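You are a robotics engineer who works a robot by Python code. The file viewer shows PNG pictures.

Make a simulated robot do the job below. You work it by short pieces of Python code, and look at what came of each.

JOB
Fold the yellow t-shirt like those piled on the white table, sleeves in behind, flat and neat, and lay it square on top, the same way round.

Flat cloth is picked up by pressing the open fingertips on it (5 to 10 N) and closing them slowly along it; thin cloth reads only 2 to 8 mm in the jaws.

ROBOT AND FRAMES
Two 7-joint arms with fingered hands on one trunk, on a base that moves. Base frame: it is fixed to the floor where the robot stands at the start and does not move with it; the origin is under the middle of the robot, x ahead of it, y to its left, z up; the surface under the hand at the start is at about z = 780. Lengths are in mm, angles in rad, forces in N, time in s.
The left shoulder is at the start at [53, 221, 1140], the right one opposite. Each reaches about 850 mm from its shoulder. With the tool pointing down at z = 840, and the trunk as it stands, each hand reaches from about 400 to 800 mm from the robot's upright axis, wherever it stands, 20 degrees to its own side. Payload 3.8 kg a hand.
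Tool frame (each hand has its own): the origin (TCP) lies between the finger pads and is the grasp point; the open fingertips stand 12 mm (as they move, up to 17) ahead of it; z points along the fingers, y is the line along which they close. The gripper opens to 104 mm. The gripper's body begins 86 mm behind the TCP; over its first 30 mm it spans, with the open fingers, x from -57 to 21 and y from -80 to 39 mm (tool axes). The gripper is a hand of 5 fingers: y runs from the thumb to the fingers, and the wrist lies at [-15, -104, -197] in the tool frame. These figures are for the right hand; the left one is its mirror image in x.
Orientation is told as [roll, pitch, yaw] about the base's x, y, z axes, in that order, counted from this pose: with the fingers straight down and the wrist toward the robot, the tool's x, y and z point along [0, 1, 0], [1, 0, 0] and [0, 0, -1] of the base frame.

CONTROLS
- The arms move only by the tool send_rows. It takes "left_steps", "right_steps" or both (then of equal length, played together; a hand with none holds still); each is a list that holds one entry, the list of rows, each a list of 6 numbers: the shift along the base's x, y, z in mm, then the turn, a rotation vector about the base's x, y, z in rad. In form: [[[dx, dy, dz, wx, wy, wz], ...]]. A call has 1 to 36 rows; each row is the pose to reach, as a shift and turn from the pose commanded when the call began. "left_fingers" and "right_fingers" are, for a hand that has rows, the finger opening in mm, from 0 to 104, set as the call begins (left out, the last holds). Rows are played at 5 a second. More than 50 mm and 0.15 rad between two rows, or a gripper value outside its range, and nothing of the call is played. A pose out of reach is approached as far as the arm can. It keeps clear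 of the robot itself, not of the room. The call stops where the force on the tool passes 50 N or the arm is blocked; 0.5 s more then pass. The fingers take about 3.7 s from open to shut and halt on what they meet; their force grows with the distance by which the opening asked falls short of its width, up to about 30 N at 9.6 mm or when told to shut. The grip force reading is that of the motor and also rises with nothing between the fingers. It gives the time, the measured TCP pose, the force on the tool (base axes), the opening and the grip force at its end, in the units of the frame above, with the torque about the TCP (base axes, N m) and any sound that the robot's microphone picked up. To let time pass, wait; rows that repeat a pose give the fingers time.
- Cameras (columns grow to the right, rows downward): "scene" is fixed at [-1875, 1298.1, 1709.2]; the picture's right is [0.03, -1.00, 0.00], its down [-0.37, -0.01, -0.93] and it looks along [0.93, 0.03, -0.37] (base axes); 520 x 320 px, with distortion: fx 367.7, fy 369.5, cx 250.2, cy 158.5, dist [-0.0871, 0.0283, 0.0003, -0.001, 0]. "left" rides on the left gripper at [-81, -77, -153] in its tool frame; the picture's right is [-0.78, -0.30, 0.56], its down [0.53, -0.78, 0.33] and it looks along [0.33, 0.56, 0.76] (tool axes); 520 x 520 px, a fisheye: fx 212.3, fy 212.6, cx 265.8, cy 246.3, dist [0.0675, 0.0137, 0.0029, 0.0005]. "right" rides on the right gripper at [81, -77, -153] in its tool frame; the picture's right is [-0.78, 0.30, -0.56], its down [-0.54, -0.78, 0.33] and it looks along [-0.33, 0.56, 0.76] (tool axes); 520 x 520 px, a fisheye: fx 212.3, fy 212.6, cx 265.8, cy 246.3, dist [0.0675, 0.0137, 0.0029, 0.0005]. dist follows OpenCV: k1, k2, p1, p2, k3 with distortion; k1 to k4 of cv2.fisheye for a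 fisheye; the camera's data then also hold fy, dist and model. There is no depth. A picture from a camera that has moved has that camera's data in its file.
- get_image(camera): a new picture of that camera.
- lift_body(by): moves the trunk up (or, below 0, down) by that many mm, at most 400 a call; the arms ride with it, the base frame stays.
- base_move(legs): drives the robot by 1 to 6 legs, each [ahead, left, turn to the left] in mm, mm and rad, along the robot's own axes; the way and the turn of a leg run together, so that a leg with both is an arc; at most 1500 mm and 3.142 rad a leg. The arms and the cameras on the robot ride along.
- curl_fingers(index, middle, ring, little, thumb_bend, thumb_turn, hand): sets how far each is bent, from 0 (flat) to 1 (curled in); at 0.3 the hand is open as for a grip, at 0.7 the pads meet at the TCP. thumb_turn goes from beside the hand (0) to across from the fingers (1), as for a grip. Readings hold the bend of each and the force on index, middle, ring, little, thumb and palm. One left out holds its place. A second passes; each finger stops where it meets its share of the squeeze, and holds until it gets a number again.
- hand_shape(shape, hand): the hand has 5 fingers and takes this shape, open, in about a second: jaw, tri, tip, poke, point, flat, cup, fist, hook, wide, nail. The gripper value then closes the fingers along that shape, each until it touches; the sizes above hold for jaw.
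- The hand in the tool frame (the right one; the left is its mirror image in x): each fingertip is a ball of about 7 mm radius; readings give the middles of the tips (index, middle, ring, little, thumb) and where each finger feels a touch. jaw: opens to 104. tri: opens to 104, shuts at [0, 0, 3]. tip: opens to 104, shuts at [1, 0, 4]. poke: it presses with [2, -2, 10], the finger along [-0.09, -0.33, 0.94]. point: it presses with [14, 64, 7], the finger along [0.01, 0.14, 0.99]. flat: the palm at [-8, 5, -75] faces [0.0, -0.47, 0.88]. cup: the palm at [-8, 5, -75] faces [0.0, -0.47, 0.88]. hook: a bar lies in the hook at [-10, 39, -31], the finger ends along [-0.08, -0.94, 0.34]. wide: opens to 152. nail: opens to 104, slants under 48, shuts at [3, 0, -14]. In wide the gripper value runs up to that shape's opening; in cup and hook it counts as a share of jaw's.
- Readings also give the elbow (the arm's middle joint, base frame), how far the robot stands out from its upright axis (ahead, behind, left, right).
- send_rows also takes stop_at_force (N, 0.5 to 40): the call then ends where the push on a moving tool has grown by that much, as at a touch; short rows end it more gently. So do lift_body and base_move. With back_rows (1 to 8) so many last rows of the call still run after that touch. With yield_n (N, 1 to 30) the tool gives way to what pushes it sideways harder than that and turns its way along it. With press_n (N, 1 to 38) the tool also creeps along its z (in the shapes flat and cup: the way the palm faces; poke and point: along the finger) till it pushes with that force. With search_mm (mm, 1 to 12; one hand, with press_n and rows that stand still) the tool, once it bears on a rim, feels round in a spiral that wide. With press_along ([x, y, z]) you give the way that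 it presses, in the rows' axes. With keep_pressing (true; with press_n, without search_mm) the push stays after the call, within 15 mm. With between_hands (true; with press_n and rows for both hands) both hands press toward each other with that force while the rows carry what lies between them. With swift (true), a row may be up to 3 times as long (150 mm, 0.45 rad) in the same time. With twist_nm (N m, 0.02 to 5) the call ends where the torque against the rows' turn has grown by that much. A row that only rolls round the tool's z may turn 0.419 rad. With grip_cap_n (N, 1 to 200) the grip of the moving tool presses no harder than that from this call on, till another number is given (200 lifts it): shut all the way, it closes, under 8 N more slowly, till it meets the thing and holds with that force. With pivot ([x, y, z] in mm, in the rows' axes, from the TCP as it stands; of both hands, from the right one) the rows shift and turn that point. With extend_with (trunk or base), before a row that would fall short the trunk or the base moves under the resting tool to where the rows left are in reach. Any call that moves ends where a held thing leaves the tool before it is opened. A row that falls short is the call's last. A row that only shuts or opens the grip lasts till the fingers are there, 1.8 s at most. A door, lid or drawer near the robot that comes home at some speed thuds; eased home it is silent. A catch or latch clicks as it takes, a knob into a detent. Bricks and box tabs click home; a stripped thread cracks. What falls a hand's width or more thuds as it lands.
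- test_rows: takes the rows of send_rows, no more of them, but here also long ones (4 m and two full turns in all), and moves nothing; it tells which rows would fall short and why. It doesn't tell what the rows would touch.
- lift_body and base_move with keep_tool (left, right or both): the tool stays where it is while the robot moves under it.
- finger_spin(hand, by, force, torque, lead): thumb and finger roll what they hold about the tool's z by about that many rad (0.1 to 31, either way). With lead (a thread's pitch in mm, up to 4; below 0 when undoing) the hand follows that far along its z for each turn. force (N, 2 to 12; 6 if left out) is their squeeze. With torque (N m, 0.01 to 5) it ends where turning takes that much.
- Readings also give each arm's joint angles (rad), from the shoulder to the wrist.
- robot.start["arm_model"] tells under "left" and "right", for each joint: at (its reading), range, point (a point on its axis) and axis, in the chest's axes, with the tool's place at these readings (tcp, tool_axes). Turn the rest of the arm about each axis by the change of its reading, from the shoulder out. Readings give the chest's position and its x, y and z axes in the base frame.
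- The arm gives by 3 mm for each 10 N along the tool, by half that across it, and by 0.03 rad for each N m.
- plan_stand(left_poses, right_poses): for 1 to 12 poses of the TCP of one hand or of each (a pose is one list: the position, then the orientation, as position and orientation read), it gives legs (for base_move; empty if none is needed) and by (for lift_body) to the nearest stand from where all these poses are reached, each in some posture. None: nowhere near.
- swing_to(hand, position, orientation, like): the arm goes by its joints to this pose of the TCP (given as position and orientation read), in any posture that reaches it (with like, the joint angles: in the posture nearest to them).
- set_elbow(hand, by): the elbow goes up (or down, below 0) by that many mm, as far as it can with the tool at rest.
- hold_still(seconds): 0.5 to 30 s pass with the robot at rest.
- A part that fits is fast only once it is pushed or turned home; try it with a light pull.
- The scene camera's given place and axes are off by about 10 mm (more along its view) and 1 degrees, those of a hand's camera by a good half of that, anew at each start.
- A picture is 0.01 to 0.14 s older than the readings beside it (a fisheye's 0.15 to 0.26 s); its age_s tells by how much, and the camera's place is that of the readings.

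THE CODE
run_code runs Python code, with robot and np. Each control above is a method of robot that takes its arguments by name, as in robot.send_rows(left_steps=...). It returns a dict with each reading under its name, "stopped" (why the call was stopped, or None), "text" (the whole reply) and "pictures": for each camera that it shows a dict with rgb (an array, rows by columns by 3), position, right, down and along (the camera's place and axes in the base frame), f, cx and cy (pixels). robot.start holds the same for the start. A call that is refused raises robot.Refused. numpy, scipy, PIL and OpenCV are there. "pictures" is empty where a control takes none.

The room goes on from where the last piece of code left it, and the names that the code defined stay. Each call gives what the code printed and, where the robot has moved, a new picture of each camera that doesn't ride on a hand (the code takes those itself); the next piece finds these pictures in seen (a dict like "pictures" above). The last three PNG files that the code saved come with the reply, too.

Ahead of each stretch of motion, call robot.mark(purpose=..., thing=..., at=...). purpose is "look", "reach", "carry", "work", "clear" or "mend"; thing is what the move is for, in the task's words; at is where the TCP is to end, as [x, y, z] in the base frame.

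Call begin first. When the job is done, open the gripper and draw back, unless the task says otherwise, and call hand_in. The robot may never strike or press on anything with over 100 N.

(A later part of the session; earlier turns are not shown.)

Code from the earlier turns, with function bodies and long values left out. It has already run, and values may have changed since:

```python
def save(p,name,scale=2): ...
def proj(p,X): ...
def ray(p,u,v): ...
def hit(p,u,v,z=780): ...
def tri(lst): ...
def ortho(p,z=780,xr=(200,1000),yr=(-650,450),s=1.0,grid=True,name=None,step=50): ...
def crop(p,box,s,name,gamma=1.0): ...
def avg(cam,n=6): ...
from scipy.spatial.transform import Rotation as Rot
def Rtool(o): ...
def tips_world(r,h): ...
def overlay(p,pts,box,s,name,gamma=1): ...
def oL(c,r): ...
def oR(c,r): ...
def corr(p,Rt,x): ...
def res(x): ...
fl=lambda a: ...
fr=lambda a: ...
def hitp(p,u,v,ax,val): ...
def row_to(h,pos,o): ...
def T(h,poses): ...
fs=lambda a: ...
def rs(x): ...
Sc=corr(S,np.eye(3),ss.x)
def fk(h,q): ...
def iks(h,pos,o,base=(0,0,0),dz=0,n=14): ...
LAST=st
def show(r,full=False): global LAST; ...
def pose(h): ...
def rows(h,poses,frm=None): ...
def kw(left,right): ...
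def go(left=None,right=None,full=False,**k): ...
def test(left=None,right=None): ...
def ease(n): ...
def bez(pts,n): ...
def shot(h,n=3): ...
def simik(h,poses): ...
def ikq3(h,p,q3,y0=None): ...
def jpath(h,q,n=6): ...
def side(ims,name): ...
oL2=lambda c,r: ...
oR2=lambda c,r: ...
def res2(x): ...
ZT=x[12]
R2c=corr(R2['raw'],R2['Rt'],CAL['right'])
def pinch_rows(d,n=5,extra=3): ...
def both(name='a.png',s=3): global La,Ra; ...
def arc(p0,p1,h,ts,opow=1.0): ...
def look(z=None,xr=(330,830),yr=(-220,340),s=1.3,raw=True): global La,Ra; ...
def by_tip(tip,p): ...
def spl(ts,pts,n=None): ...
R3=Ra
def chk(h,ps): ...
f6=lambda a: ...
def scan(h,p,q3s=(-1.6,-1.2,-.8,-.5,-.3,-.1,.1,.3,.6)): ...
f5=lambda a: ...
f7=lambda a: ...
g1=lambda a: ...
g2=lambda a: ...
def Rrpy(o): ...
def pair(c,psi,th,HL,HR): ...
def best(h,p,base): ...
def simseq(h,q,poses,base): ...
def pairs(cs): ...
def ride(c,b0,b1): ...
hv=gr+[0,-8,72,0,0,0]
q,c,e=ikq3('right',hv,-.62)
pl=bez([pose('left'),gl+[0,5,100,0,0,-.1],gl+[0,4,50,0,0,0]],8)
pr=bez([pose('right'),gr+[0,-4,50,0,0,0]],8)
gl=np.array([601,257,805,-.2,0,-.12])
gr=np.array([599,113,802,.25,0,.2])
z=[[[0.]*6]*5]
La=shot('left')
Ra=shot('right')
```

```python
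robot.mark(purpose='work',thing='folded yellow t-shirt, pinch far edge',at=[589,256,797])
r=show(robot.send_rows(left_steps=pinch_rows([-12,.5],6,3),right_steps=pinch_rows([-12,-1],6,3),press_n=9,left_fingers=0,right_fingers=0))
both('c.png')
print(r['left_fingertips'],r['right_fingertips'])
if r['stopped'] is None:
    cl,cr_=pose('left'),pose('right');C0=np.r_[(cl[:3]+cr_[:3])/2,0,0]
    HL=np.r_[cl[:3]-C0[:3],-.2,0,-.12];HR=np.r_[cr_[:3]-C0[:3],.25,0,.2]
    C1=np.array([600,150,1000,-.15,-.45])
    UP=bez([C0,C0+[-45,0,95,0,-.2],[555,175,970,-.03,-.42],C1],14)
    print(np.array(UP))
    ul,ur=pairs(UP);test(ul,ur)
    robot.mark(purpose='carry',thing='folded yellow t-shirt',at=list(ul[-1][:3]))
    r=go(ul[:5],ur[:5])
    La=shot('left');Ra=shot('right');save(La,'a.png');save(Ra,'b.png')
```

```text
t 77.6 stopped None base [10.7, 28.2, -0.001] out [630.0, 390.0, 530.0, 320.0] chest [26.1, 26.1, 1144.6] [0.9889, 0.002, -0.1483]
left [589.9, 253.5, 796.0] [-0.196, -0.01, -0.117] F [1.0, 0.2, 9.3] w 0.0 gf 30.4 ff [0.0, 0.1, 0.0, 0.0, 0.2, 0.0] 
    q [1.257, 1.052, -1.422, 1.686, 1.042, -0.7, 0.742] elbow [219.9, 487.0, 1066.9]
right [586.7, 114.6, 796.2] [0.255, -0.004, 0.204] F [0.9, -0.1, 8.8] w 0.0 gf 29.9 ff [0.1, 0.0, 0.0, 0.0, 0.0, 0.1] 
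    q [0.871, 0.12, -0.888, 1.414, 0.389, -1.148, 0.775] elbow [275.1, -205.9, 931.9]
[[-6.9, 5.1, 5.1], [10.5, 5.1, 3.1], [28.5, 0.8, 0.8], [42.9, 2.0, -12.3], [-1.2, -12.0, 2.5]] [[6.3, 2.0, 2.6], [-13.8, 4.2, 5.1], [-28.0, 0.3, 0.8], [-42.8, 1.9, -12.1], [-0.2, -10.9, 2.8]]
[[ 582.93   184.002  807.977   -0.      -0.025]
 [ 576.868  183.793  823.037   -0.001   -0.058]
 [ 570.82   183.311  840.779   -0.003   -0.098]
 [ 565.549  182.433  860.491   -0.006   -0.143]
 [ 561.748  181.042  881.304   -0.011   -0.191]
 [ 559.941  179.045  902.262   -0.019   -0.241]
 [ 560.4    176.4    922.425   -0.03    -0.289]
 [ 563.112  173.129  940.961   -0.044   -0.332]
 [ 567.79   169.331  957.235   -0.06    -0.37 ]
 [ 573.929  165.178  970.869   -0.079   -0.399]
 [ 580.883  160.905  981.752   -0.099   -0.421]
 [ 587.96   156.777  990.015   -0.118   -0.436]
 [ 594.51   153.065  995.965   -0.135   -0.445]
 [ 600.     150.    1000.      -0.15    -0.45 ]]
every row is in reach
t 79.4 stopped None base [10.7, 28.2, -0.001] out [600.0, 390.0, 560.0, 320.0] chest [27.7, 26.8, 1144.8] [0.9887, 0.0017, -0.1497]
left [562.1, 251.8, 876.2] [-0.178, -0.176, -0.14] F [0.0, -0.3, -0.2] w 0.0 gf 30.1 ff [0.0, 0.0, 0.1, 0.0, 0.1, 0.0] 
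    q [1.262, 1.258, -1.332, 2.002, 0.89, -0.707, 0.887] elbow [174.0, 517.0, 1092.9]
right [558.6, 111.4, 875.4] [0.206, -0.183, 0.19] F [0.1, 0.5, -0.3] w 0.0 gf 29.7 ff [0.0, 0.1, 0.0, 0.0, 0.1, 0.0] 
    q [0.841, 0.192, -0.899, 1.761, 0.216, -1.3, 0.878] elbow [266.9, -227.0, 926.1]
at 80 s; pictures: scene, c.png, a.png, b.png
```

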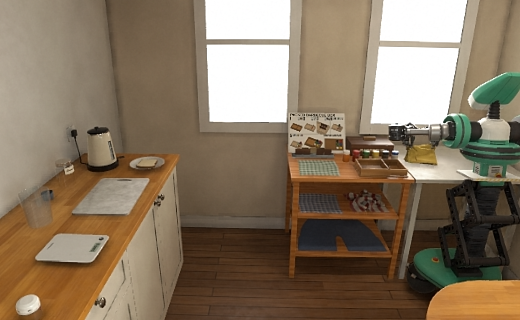

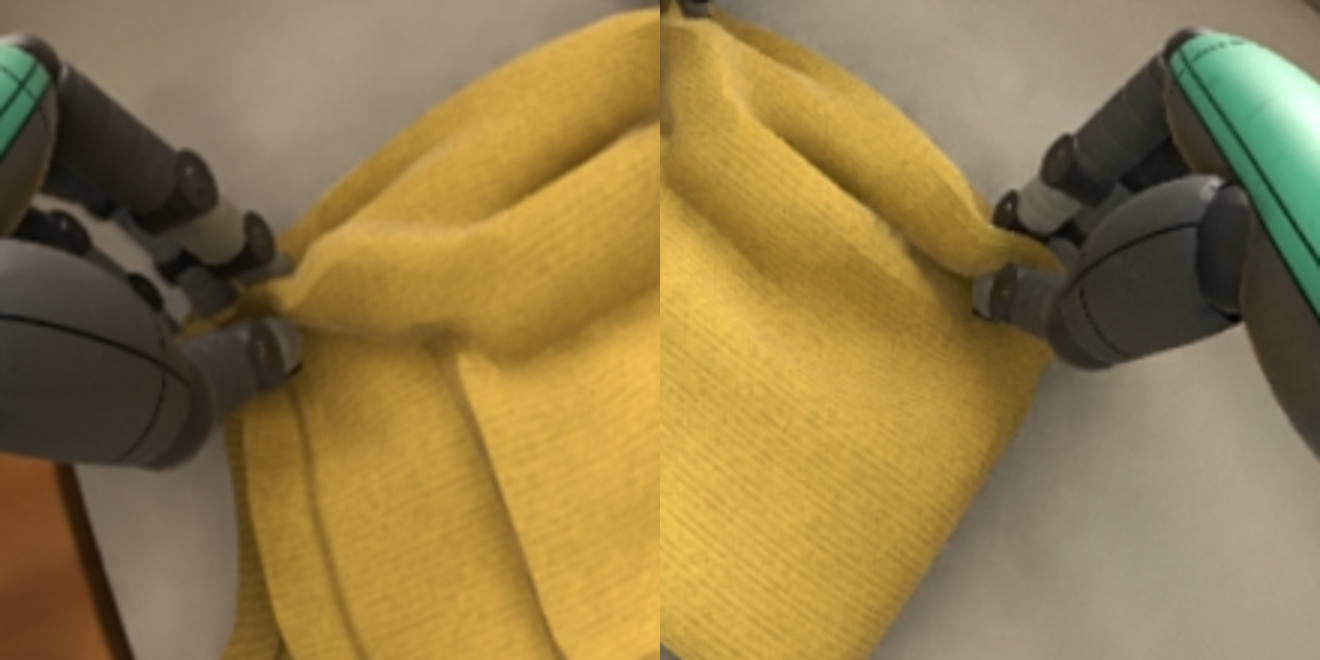

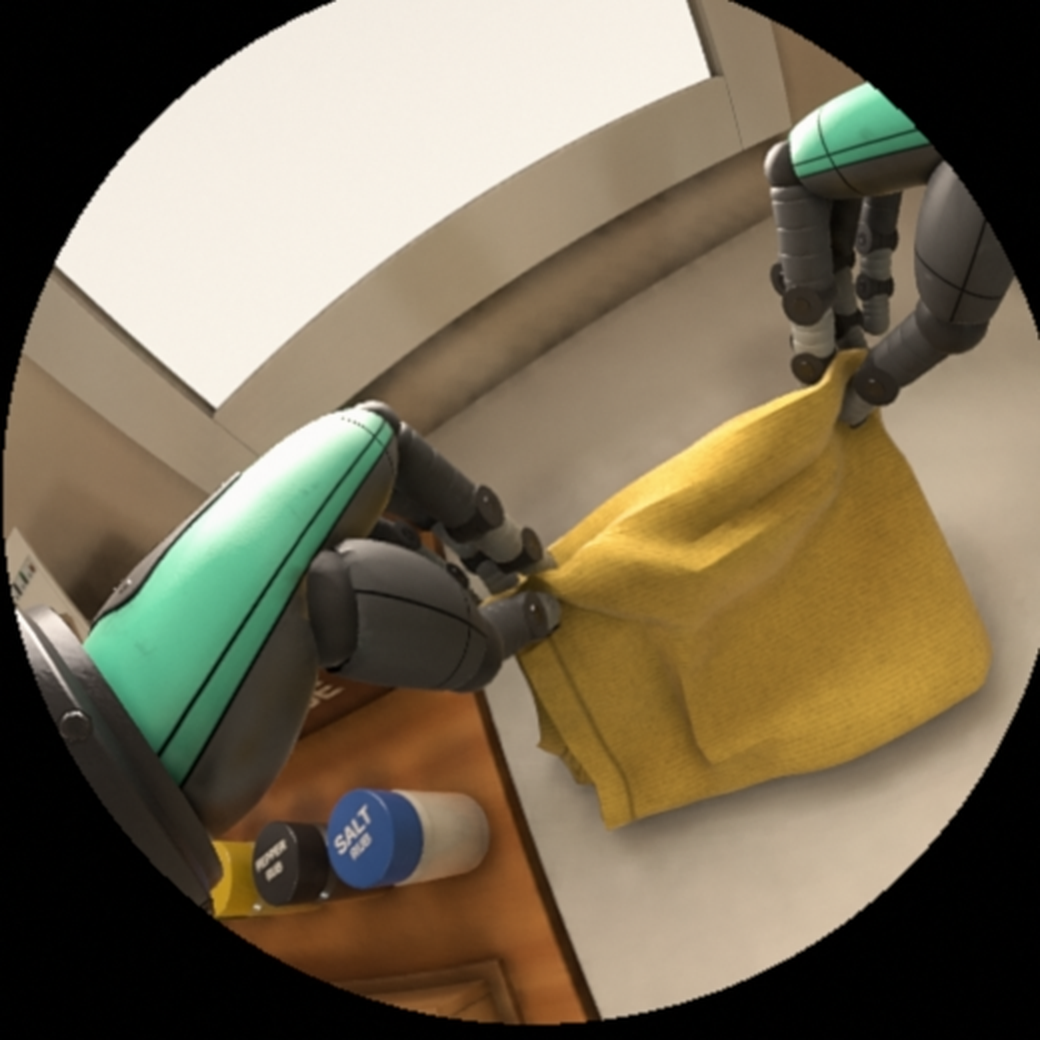

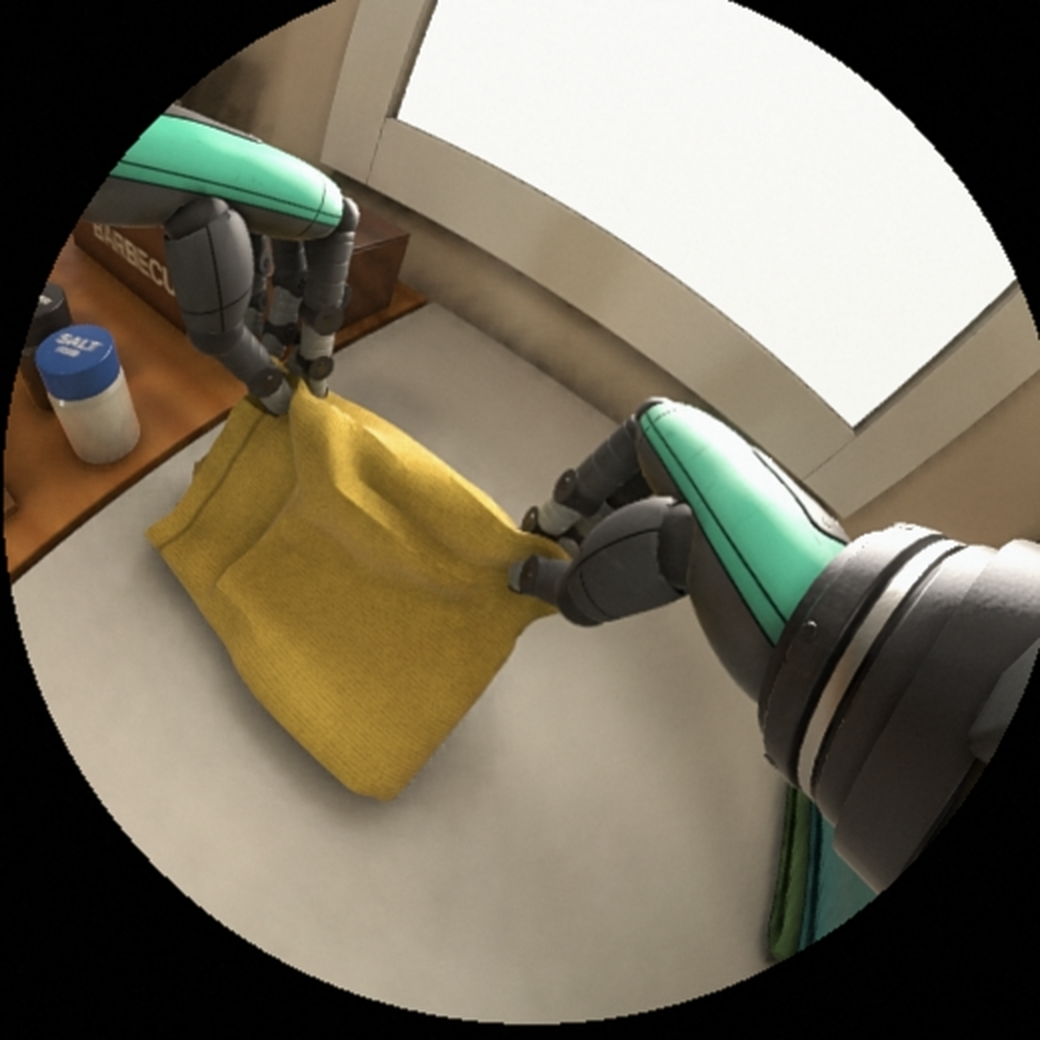

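```python
S=avg('scene',8);crop(S,(395,130,450,175),18,'a.png')
crop(La,(225,270,335,430),6,'b.png',.8)
print(proj(Sc,[[562,270,876],[620,289,783],[590,294,783],[511,310,783],[474,285,790]]))
```

```text
[[407.409 146.688]
 [400.046 156.185]
 [400.801 157.66 ]
 [402.469 161.695]
 [408.065 162.757]]
at 80 s; pictures: a.png, b.png
```

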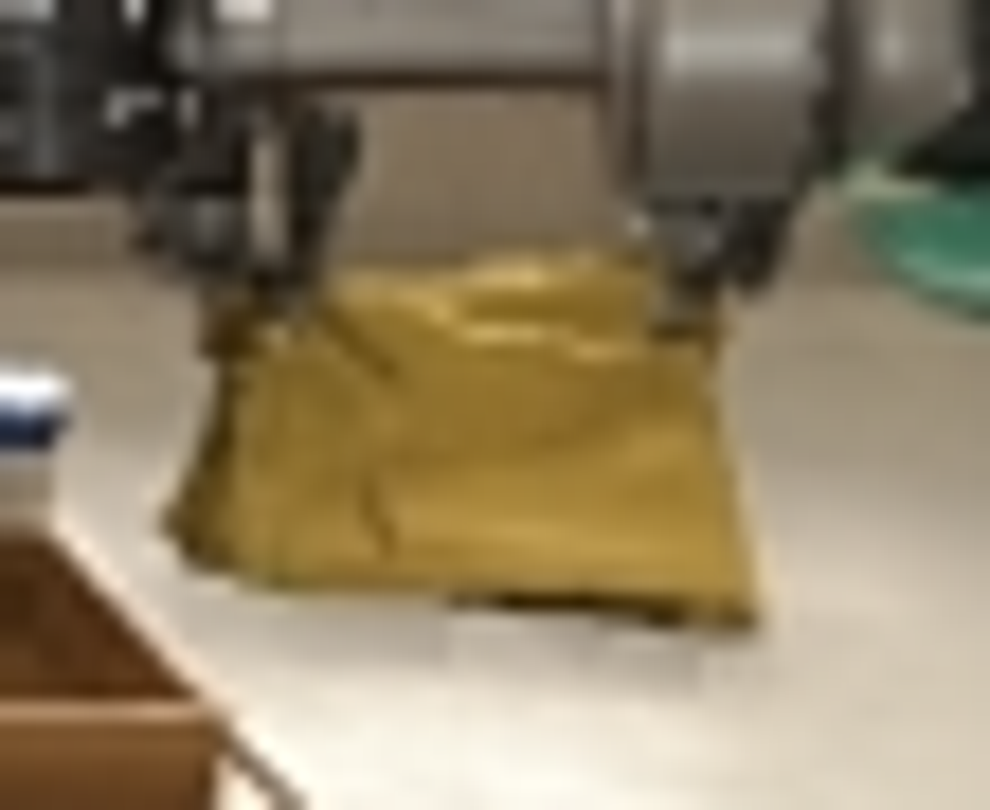

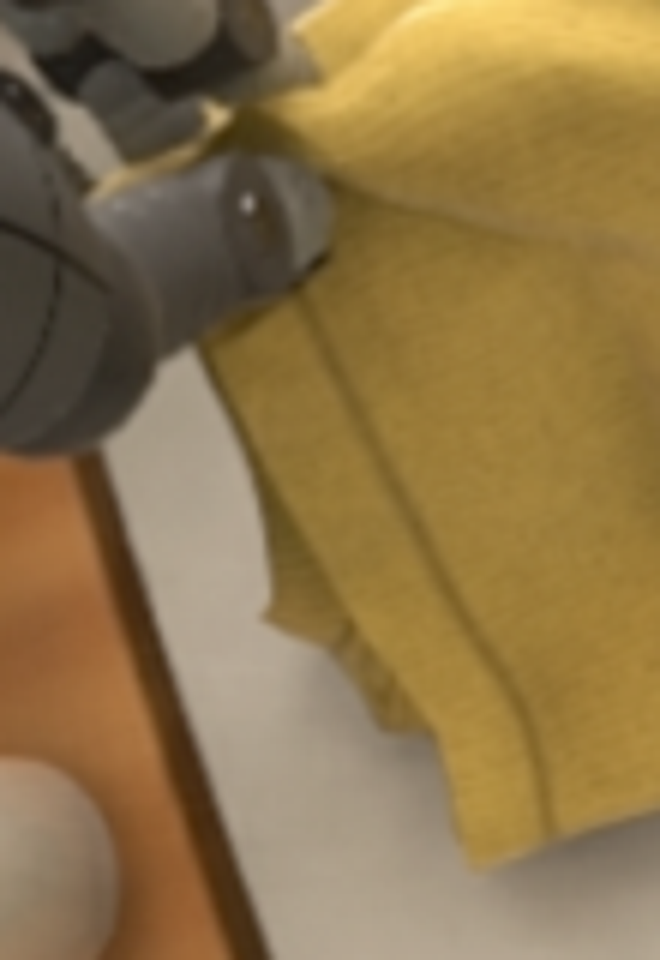

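```python
r=go(ul[5:],ur[5:])
e=np.array(r['right_elbow'])-[10.7,28.2,0];print('elbow radius',np.hypot(*e[:2]),np.degrees(np.arctan2(e[1],e[0])))
La=shot('left');Ra=shot('right');save(La,'a.png');save(Ra,'b.png')
S=avg('scene',8);crop(S,(395,115,465,175),14,'c.png')
```

```text
t 82.0 stopped None base [10.7, 28.2, -0.001] out [640.0, 390.0, 560.0, 320.0] chest [27.9, 26.9, 1145.3] [0.9888, 0.0017, -0.1495]
left [612.7, 217.6, 1000.0] [-0.143, -0.449, -0.279] F [-0.4, -0.2, -0.4] w 0.0 gf 30.0 ff [0.0, 0.1, 0.0, 0.0, 0.0, 0.1] 
    q [1.426, 1.203, -1.267, 1.977, 0.944, -0.632, 0.757] elbow [193.9, 511.0, 1109.9]
right [588.8, 81.6, 999.4] [0.161, -0.436, 0.066] F [-0.5, 0.0, -0.5] w 0.0 gf 30.1 ff [0.1, 0.0, 0.0, 0.1, 0.0, 0.1] 
    q [0.97, 0.192, -0.852, 1.895, 0.045, -1.438, 0.923] elbow [293.9, -228.1, 956.0]
elbow radius 381.9580212536451 -42.145540088046545
at 83 s; pictures: scene, a.png, b.png, c.png
```

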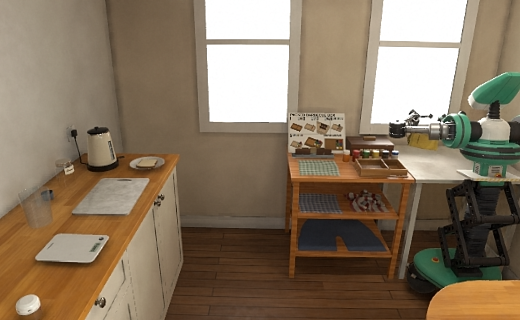

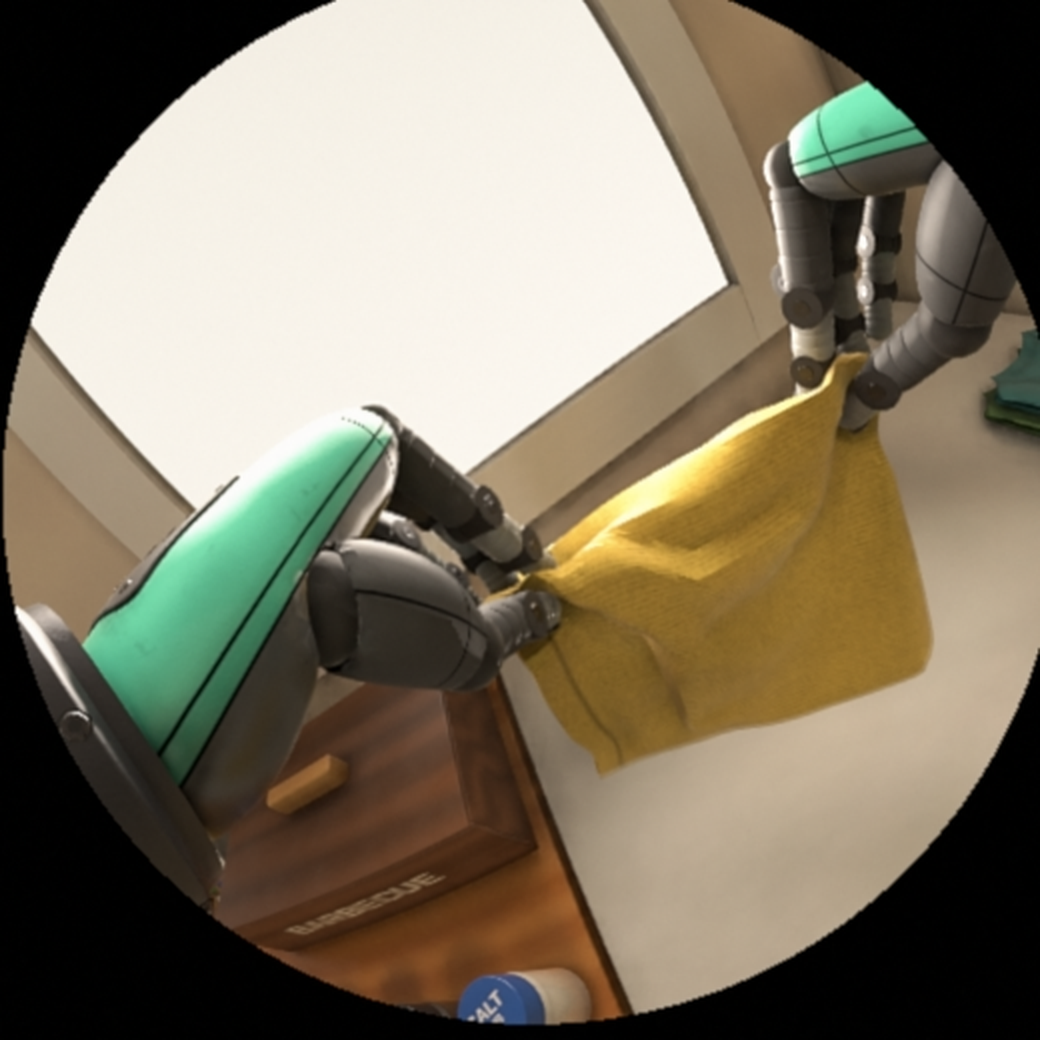

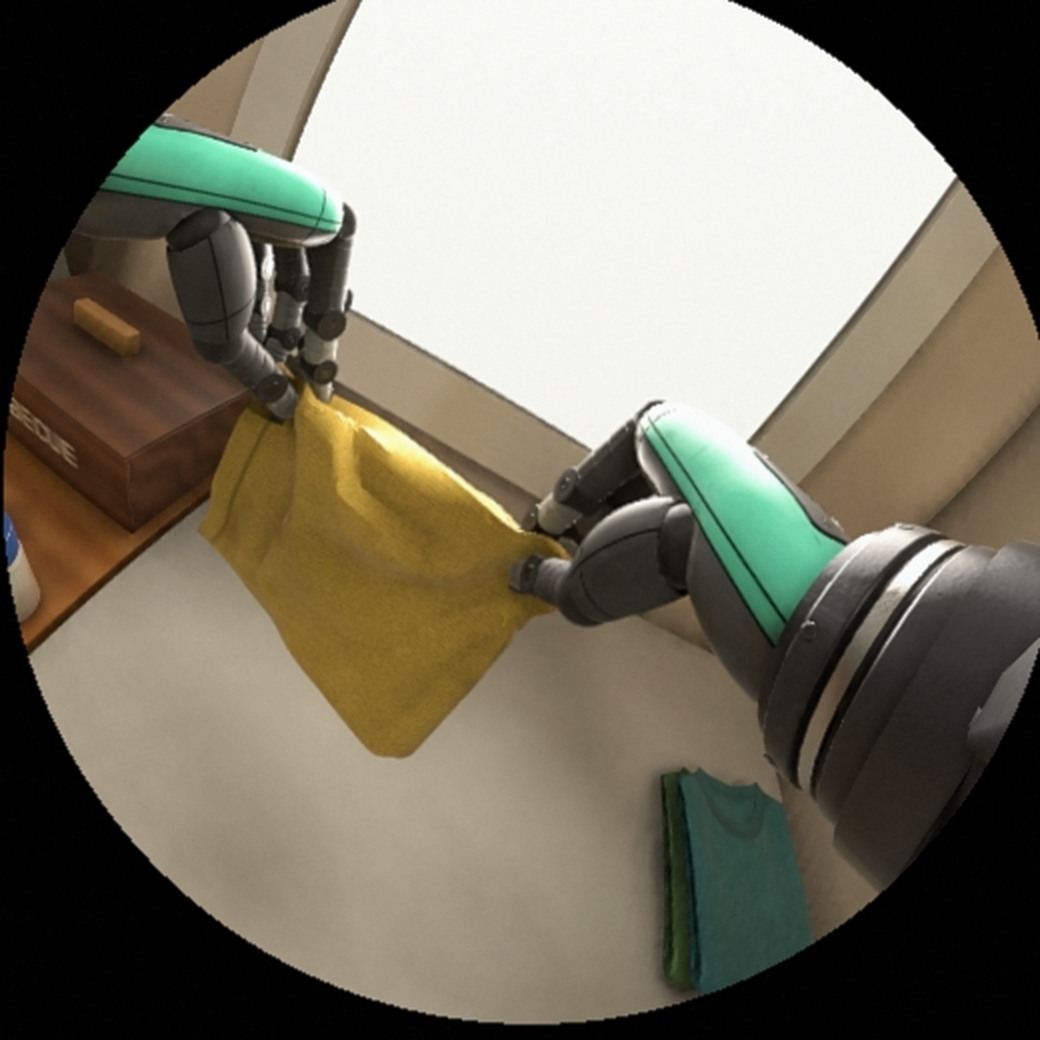

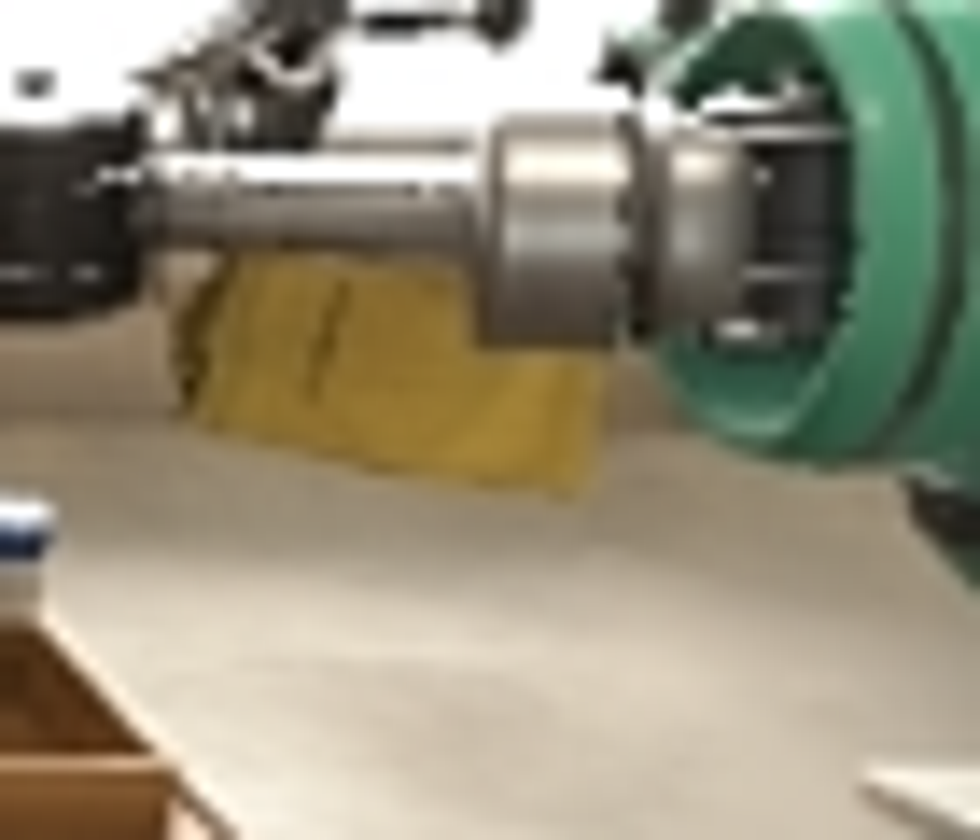

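```python
print('hem low',tri([(La,601/2,776/2),(Ra,200/2,529/2)]),'fold low',tri([(La,930/2,668/2),(Ra,400/2,757/2)]))
robot.mark(purpose='carry',thing='folded yellow t-shirt',at=[545,-215,1000])
r=show(robot.base_move(legs=[[-35,0,0],[-10,-4,-.7]]))
La=shot('left');Ra=shot('right');save(La,'a.png');save(Ra,'b.png')
```

```text
hem low (array([583.225, 254.831, 889.46 ]), [0.5, 0.5]) fold low (array([527.75 ,  83.619, 859.095]), [4.1, 4.1])
t 85.6 stopped None base [-31.8, 27.5, -0.691] out [640.0, 380.0, 560.0, 340.0] chest [-18.8, 18.5, 1145.1] [0.7619, -0.6301, -0.1496]
left [553.1, -207.5, 999.2] [-0.143, -0.45, -0.97] F [-0.3, 0.0, -0.3] w 0.0 gf 30.6 ff [0.0, 0.0, 0.1, 0.0, 0.0, 0.0] 
    q [1.424, 1.206, -1.267, 1.979, 0.941, -0.63, 0.761] elbow [417.2, 283.7, 1110.1]
right [447.5, -297.7, 999.3] [0.159, -0.442, -0.627] F [-0.1, -0.2, -0.2] w 0.0 gf 30.7 ff [0.0, 0.1, 0.0, 0.1, 0.0, 0.1] 
    q [0.97, 0.192, -0.853, 1.895, 0.042, -1.435, 0.925] elbow [22.1, -347.9, 954.9]
at 87 s; pictures: scene, a.png, b.png
```

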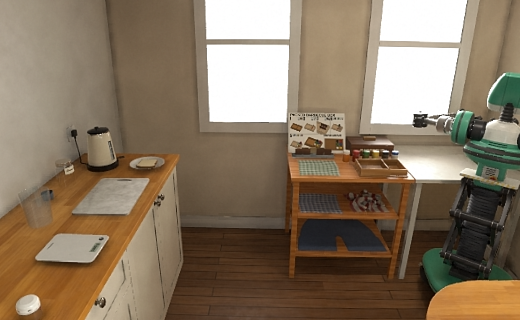

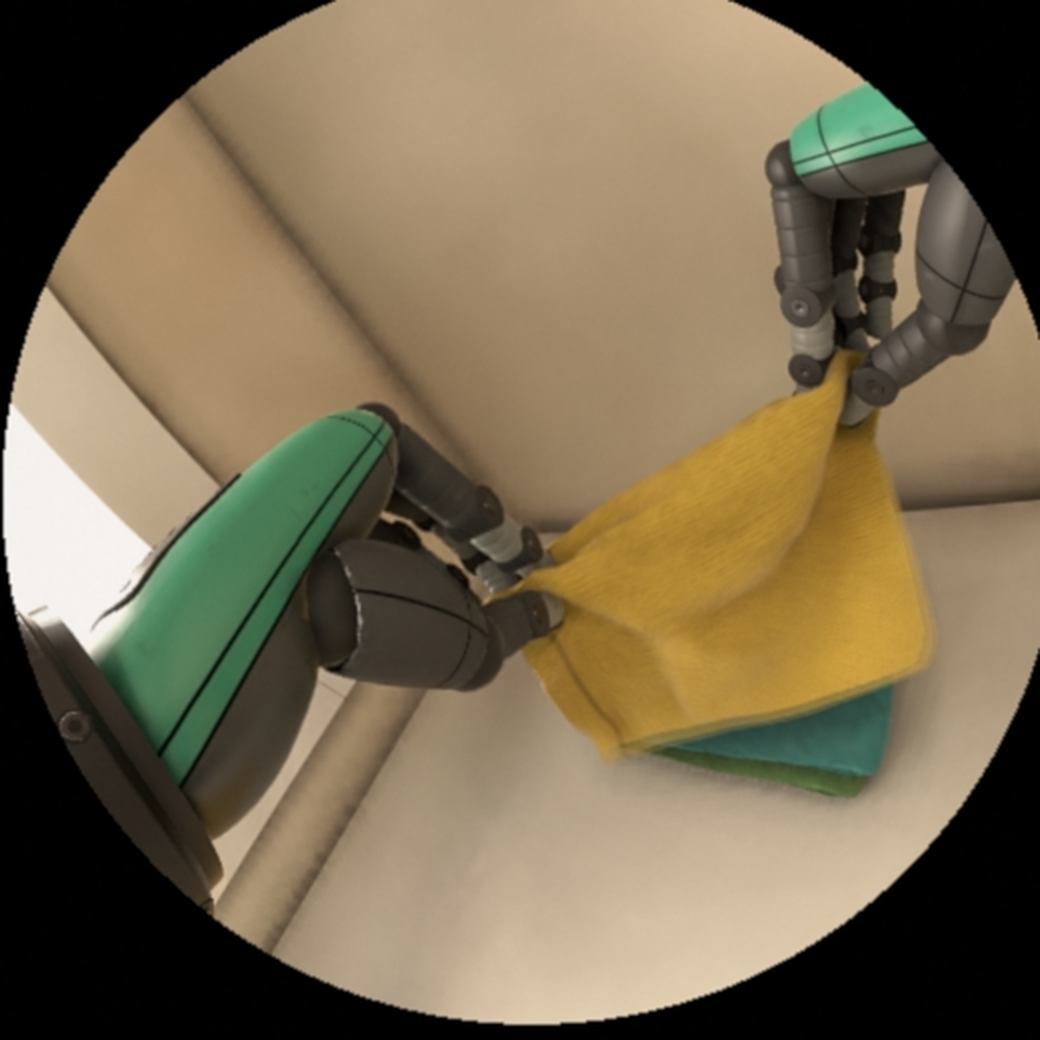

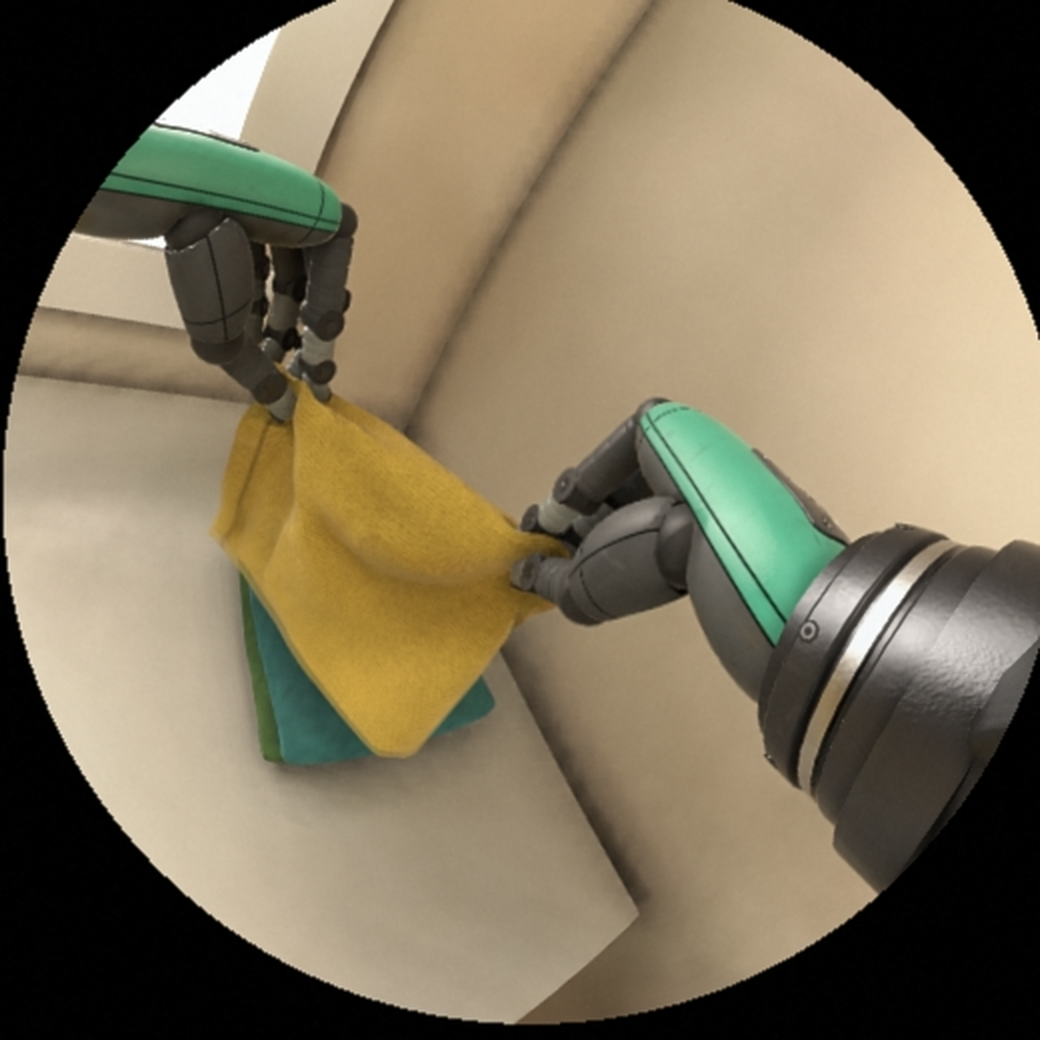

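```python
side([ortho(La,z=808,xr=(200,880),yr=(-480,-130),s=1.4),ortho(Ra,z=808,xr=(200,880),yr=(-480,-130),s=1.4),ortho(R3,z=808,xr=(200,880),yr=(-480,-130),s=1.4)],'a.png')
side([ortho(La,z=ZT,xr=(200,880),yr=(-480,-130),s=1.4),ortho(Ra,z=ZT,xr=(200,880),yr=(-480,-130),s=1.4),ortho(R2c,z=ZT,xr=(200,880),yr=(-480,-130),s=1.4)],'b.png')
def ori(H,psi,th): return Rot.from_matrix(Rrpy([0,th,psi])@Rrpy(H[3:])).as_euler('xyz')
def two(L):   # rows of lx,ly,lz,rx,ry,rz,psi,th
    return [np.r_[v[:3],ori(HL,v[6],v[7])] for v in L],[np.r_[v[3:6],ori(HR,v[6],v[7])] for v in L]
print(HL,HR,np.linalg.norm(HL[:3]-HR[:3]))
V0=np.r_[pose('left')[:3],pose('right')[:3],-.841,-.45]
V1=np.array([591,-400,985,453,-394,1000,-1.45,-1.05])
V2=np.array([591,-254,862,453,-248,862,-1.47,-.95])
seq=bez([V0,[590,-300,1000,456,-345,1005,-1.2,-.8],V1],12)
a,b=two(seq+bez([V1,[591,-330,930,453,-325,940,-1.46,-1.05],V2],8));chk('left',a);chk('right',b);test(a,b)
B=r['robot x, y, heading']
for h,pp in(('left',a),('right',b)):
    o=simseq(h,np.array(LAST[h+'_joint angles']),pp,B)
    for k in o[2::3]+[o[-1]]:print(h,k[0].round(2),*k[1:])
```

```text
[ 1.6  69.45 -0.1  -0.2   0.   -0.12] [ -1.6  -69.45   0.1    0.25   0.     0.2 ] 138.93700011156136
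left max step [30.52   0.093]
right max step [32.232  0.093]
every row is in reach
left [ 1.42  1.13 -1.31  1.83  1.06 -0.39  0.52] [ 425.  263. 1102.] 0.0 0.0
left [ 1.35  0.94 -1.28  1.53  2.19 -0.2  -0.79] [ 434.  213. 1077.] 0.0 0.0
left [ 1.11  0.56 -0.8   1.11  2.38 -0.57 -1.39] [ 412.  125. 1008.] 0.0 0.0
left [ 1.21  0.3  -0.69  0.66  2.45 -0.86 -1.69] [ 395.   49. 1021.] 0.0 0.0
left [ 1.06  0.42 -0.66  0.83  2.48 -0.87 -1.7 ] [396.  95. 990.] 0.0 0.0
left [ 0.9   0.56 -0.62  0.94  2.51 -0.93 -1.73] [389. 147. 967.] 0.0 0.0
left [ 0.84  0.61 -0.62  0.96  2.52 -0.96 -1.74] [386. 167. 962.] 0.0 0.0
right [ 0.96  0.19 -0.93  1.88 -0.19 -1.45  1.03] [  23. -346.  953.] 0.0 0.0
right [ 0.98  0.16 -1.03  1.78 -0.49 -1.49  1.16] [  30. -340.  953.] 0.0 0.0
right [ 1.01  0.13 -1.11  1.63 -0.71 -1.56  1.25] [  41. -334.  958.] 0.0 0.0
right [ 1.03  0.1  -1.15  1.51 -0.82 -1.6   1.3 ] [  49. -330.  963.] 0.0 0.0
right [ 0.97  0.01 -1.23  1.44 -0.89 -1.66  1.37] [  56. -300.  947.] 0.0 0.0
right [ 0.87 -0.14 -1.31  1.27 -0.95 -1.73  1.5 ] [  65. -248.  931.] 0.0 0.0
right [ 0.83 -0.23 -1.34  1.16 -0.96 -1.74  1.57] [  69. -221.  927.] 0.0 0.0
at 88 s; pictures: scene, a.png, b.png
```

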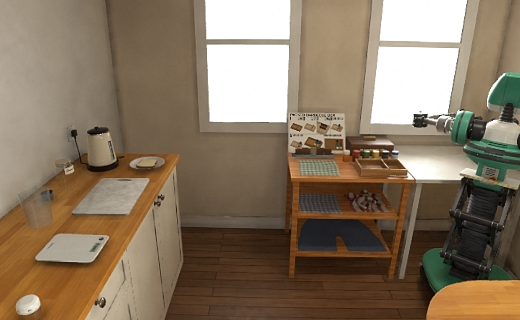

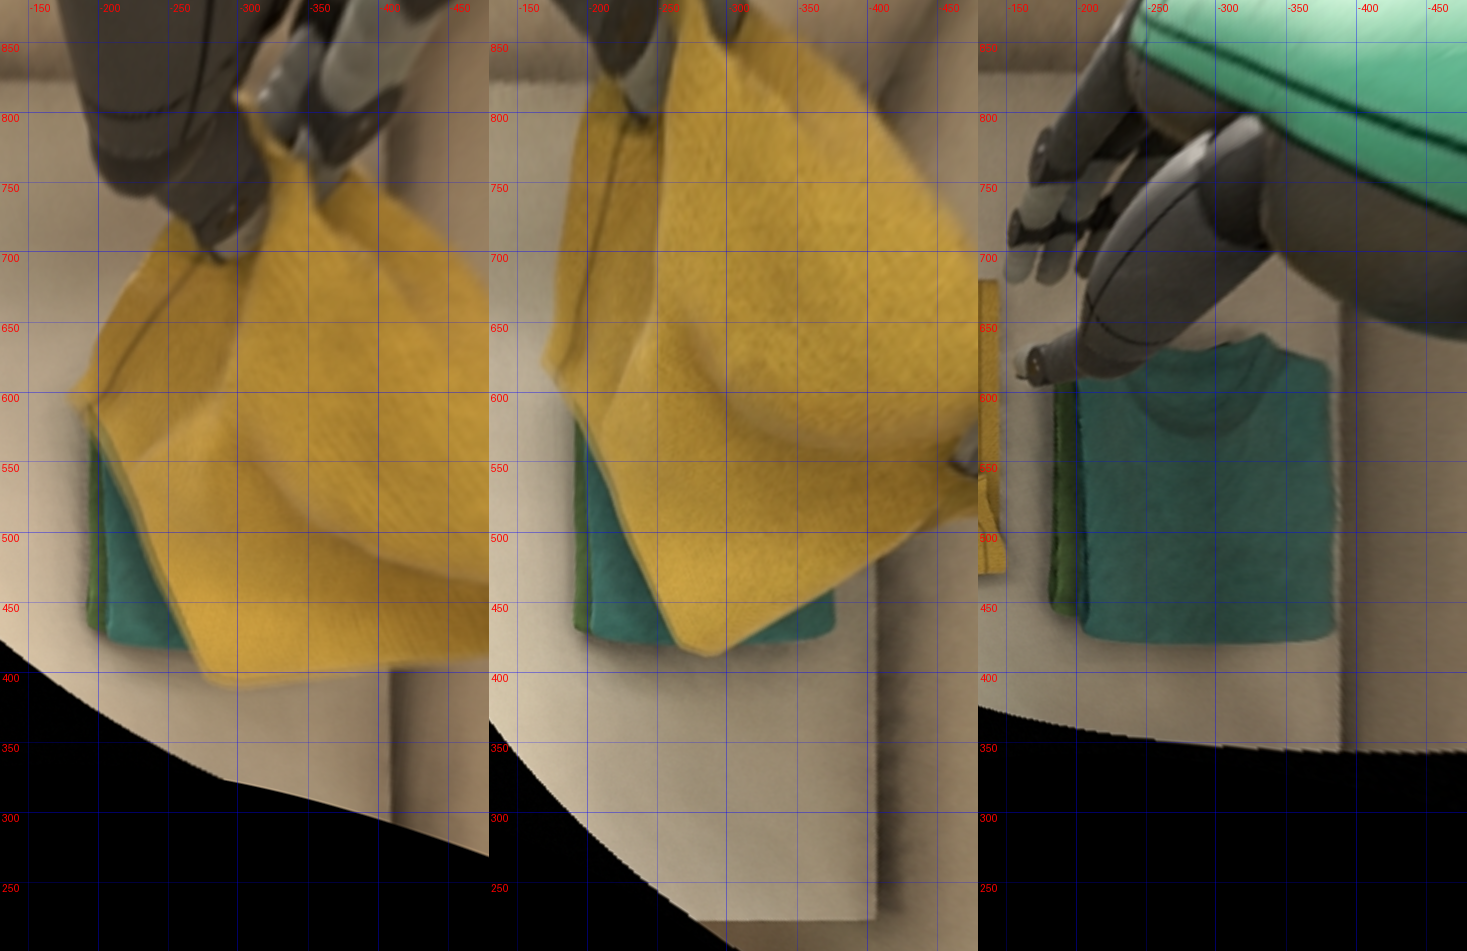

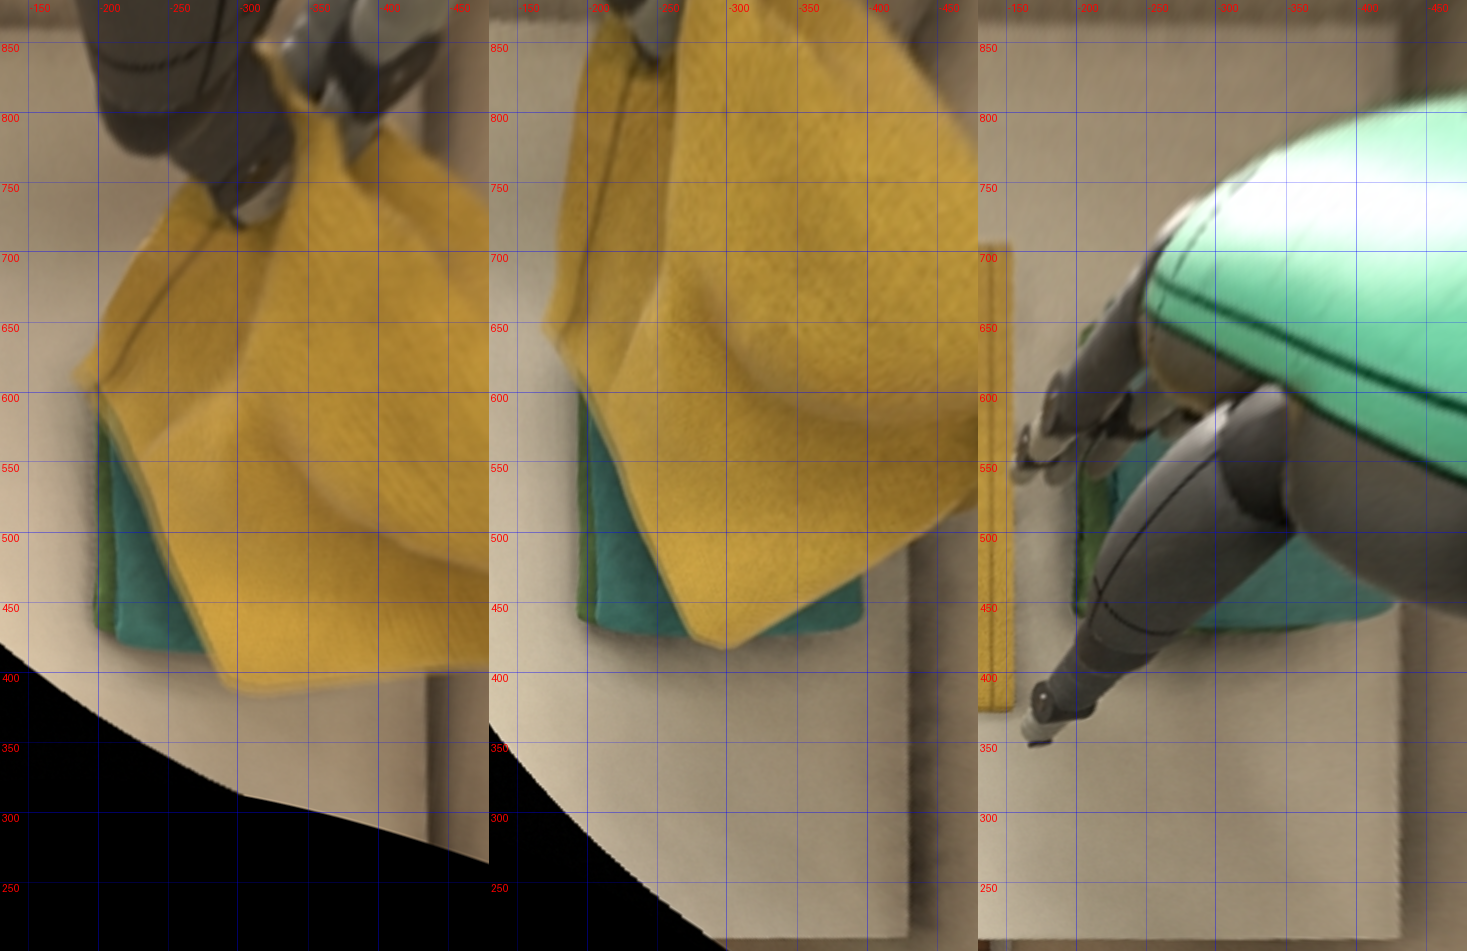

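```python
seq=bez([V0,[590,-300,1000,456,-345,1005,-1.2,-.8],V1],15)
a,b=two(seq)
robot.mark(purpose='carry',thing='folded yellow t-shirt',at=list(V1[:3]))
r=go(a,b)
La=shot('left');Ra=shot('right');save(La,'a.png');save(Ra,'b.png')
```

```text
t 91.8 stopped None base [-31.9, 27.4, -0.689] out [790.0, 380.0, 350.0, 340.0] chest [-19.8, 17.9, 1144.9] [0.7625, -0.6294, -0.1497]
left [590.4, -400.1, 985.7] [0.014, -1.039, -1.689] F [-1.0, 0.4, -0.2] w 0.0 gf 29.7 ff [0.0, 0.1, 0.0, 0.0, 0.0, 0.0] 
    q [1.187, 0.269, -0.583, 0.672, 2.334, -0.869, -1.653] elbow [389.8, 47.1, 1015.1]
right [452.4, -394.3, 1000.4] [-0.087, -1.014, -1.06] F [0.6, 0.0, -1.0] w 0.0 gf 29.8 ff [0.1, 0.1, 0.0, 0.1, 0.1, 0.0] 
    q [1.079, 0.126, -1.199, 1.518, -0.766, -1.625, 1.326] elbow [50.0, -337.9, 971.8]
at 92 s; pictures: scene, a.png, b.png
```

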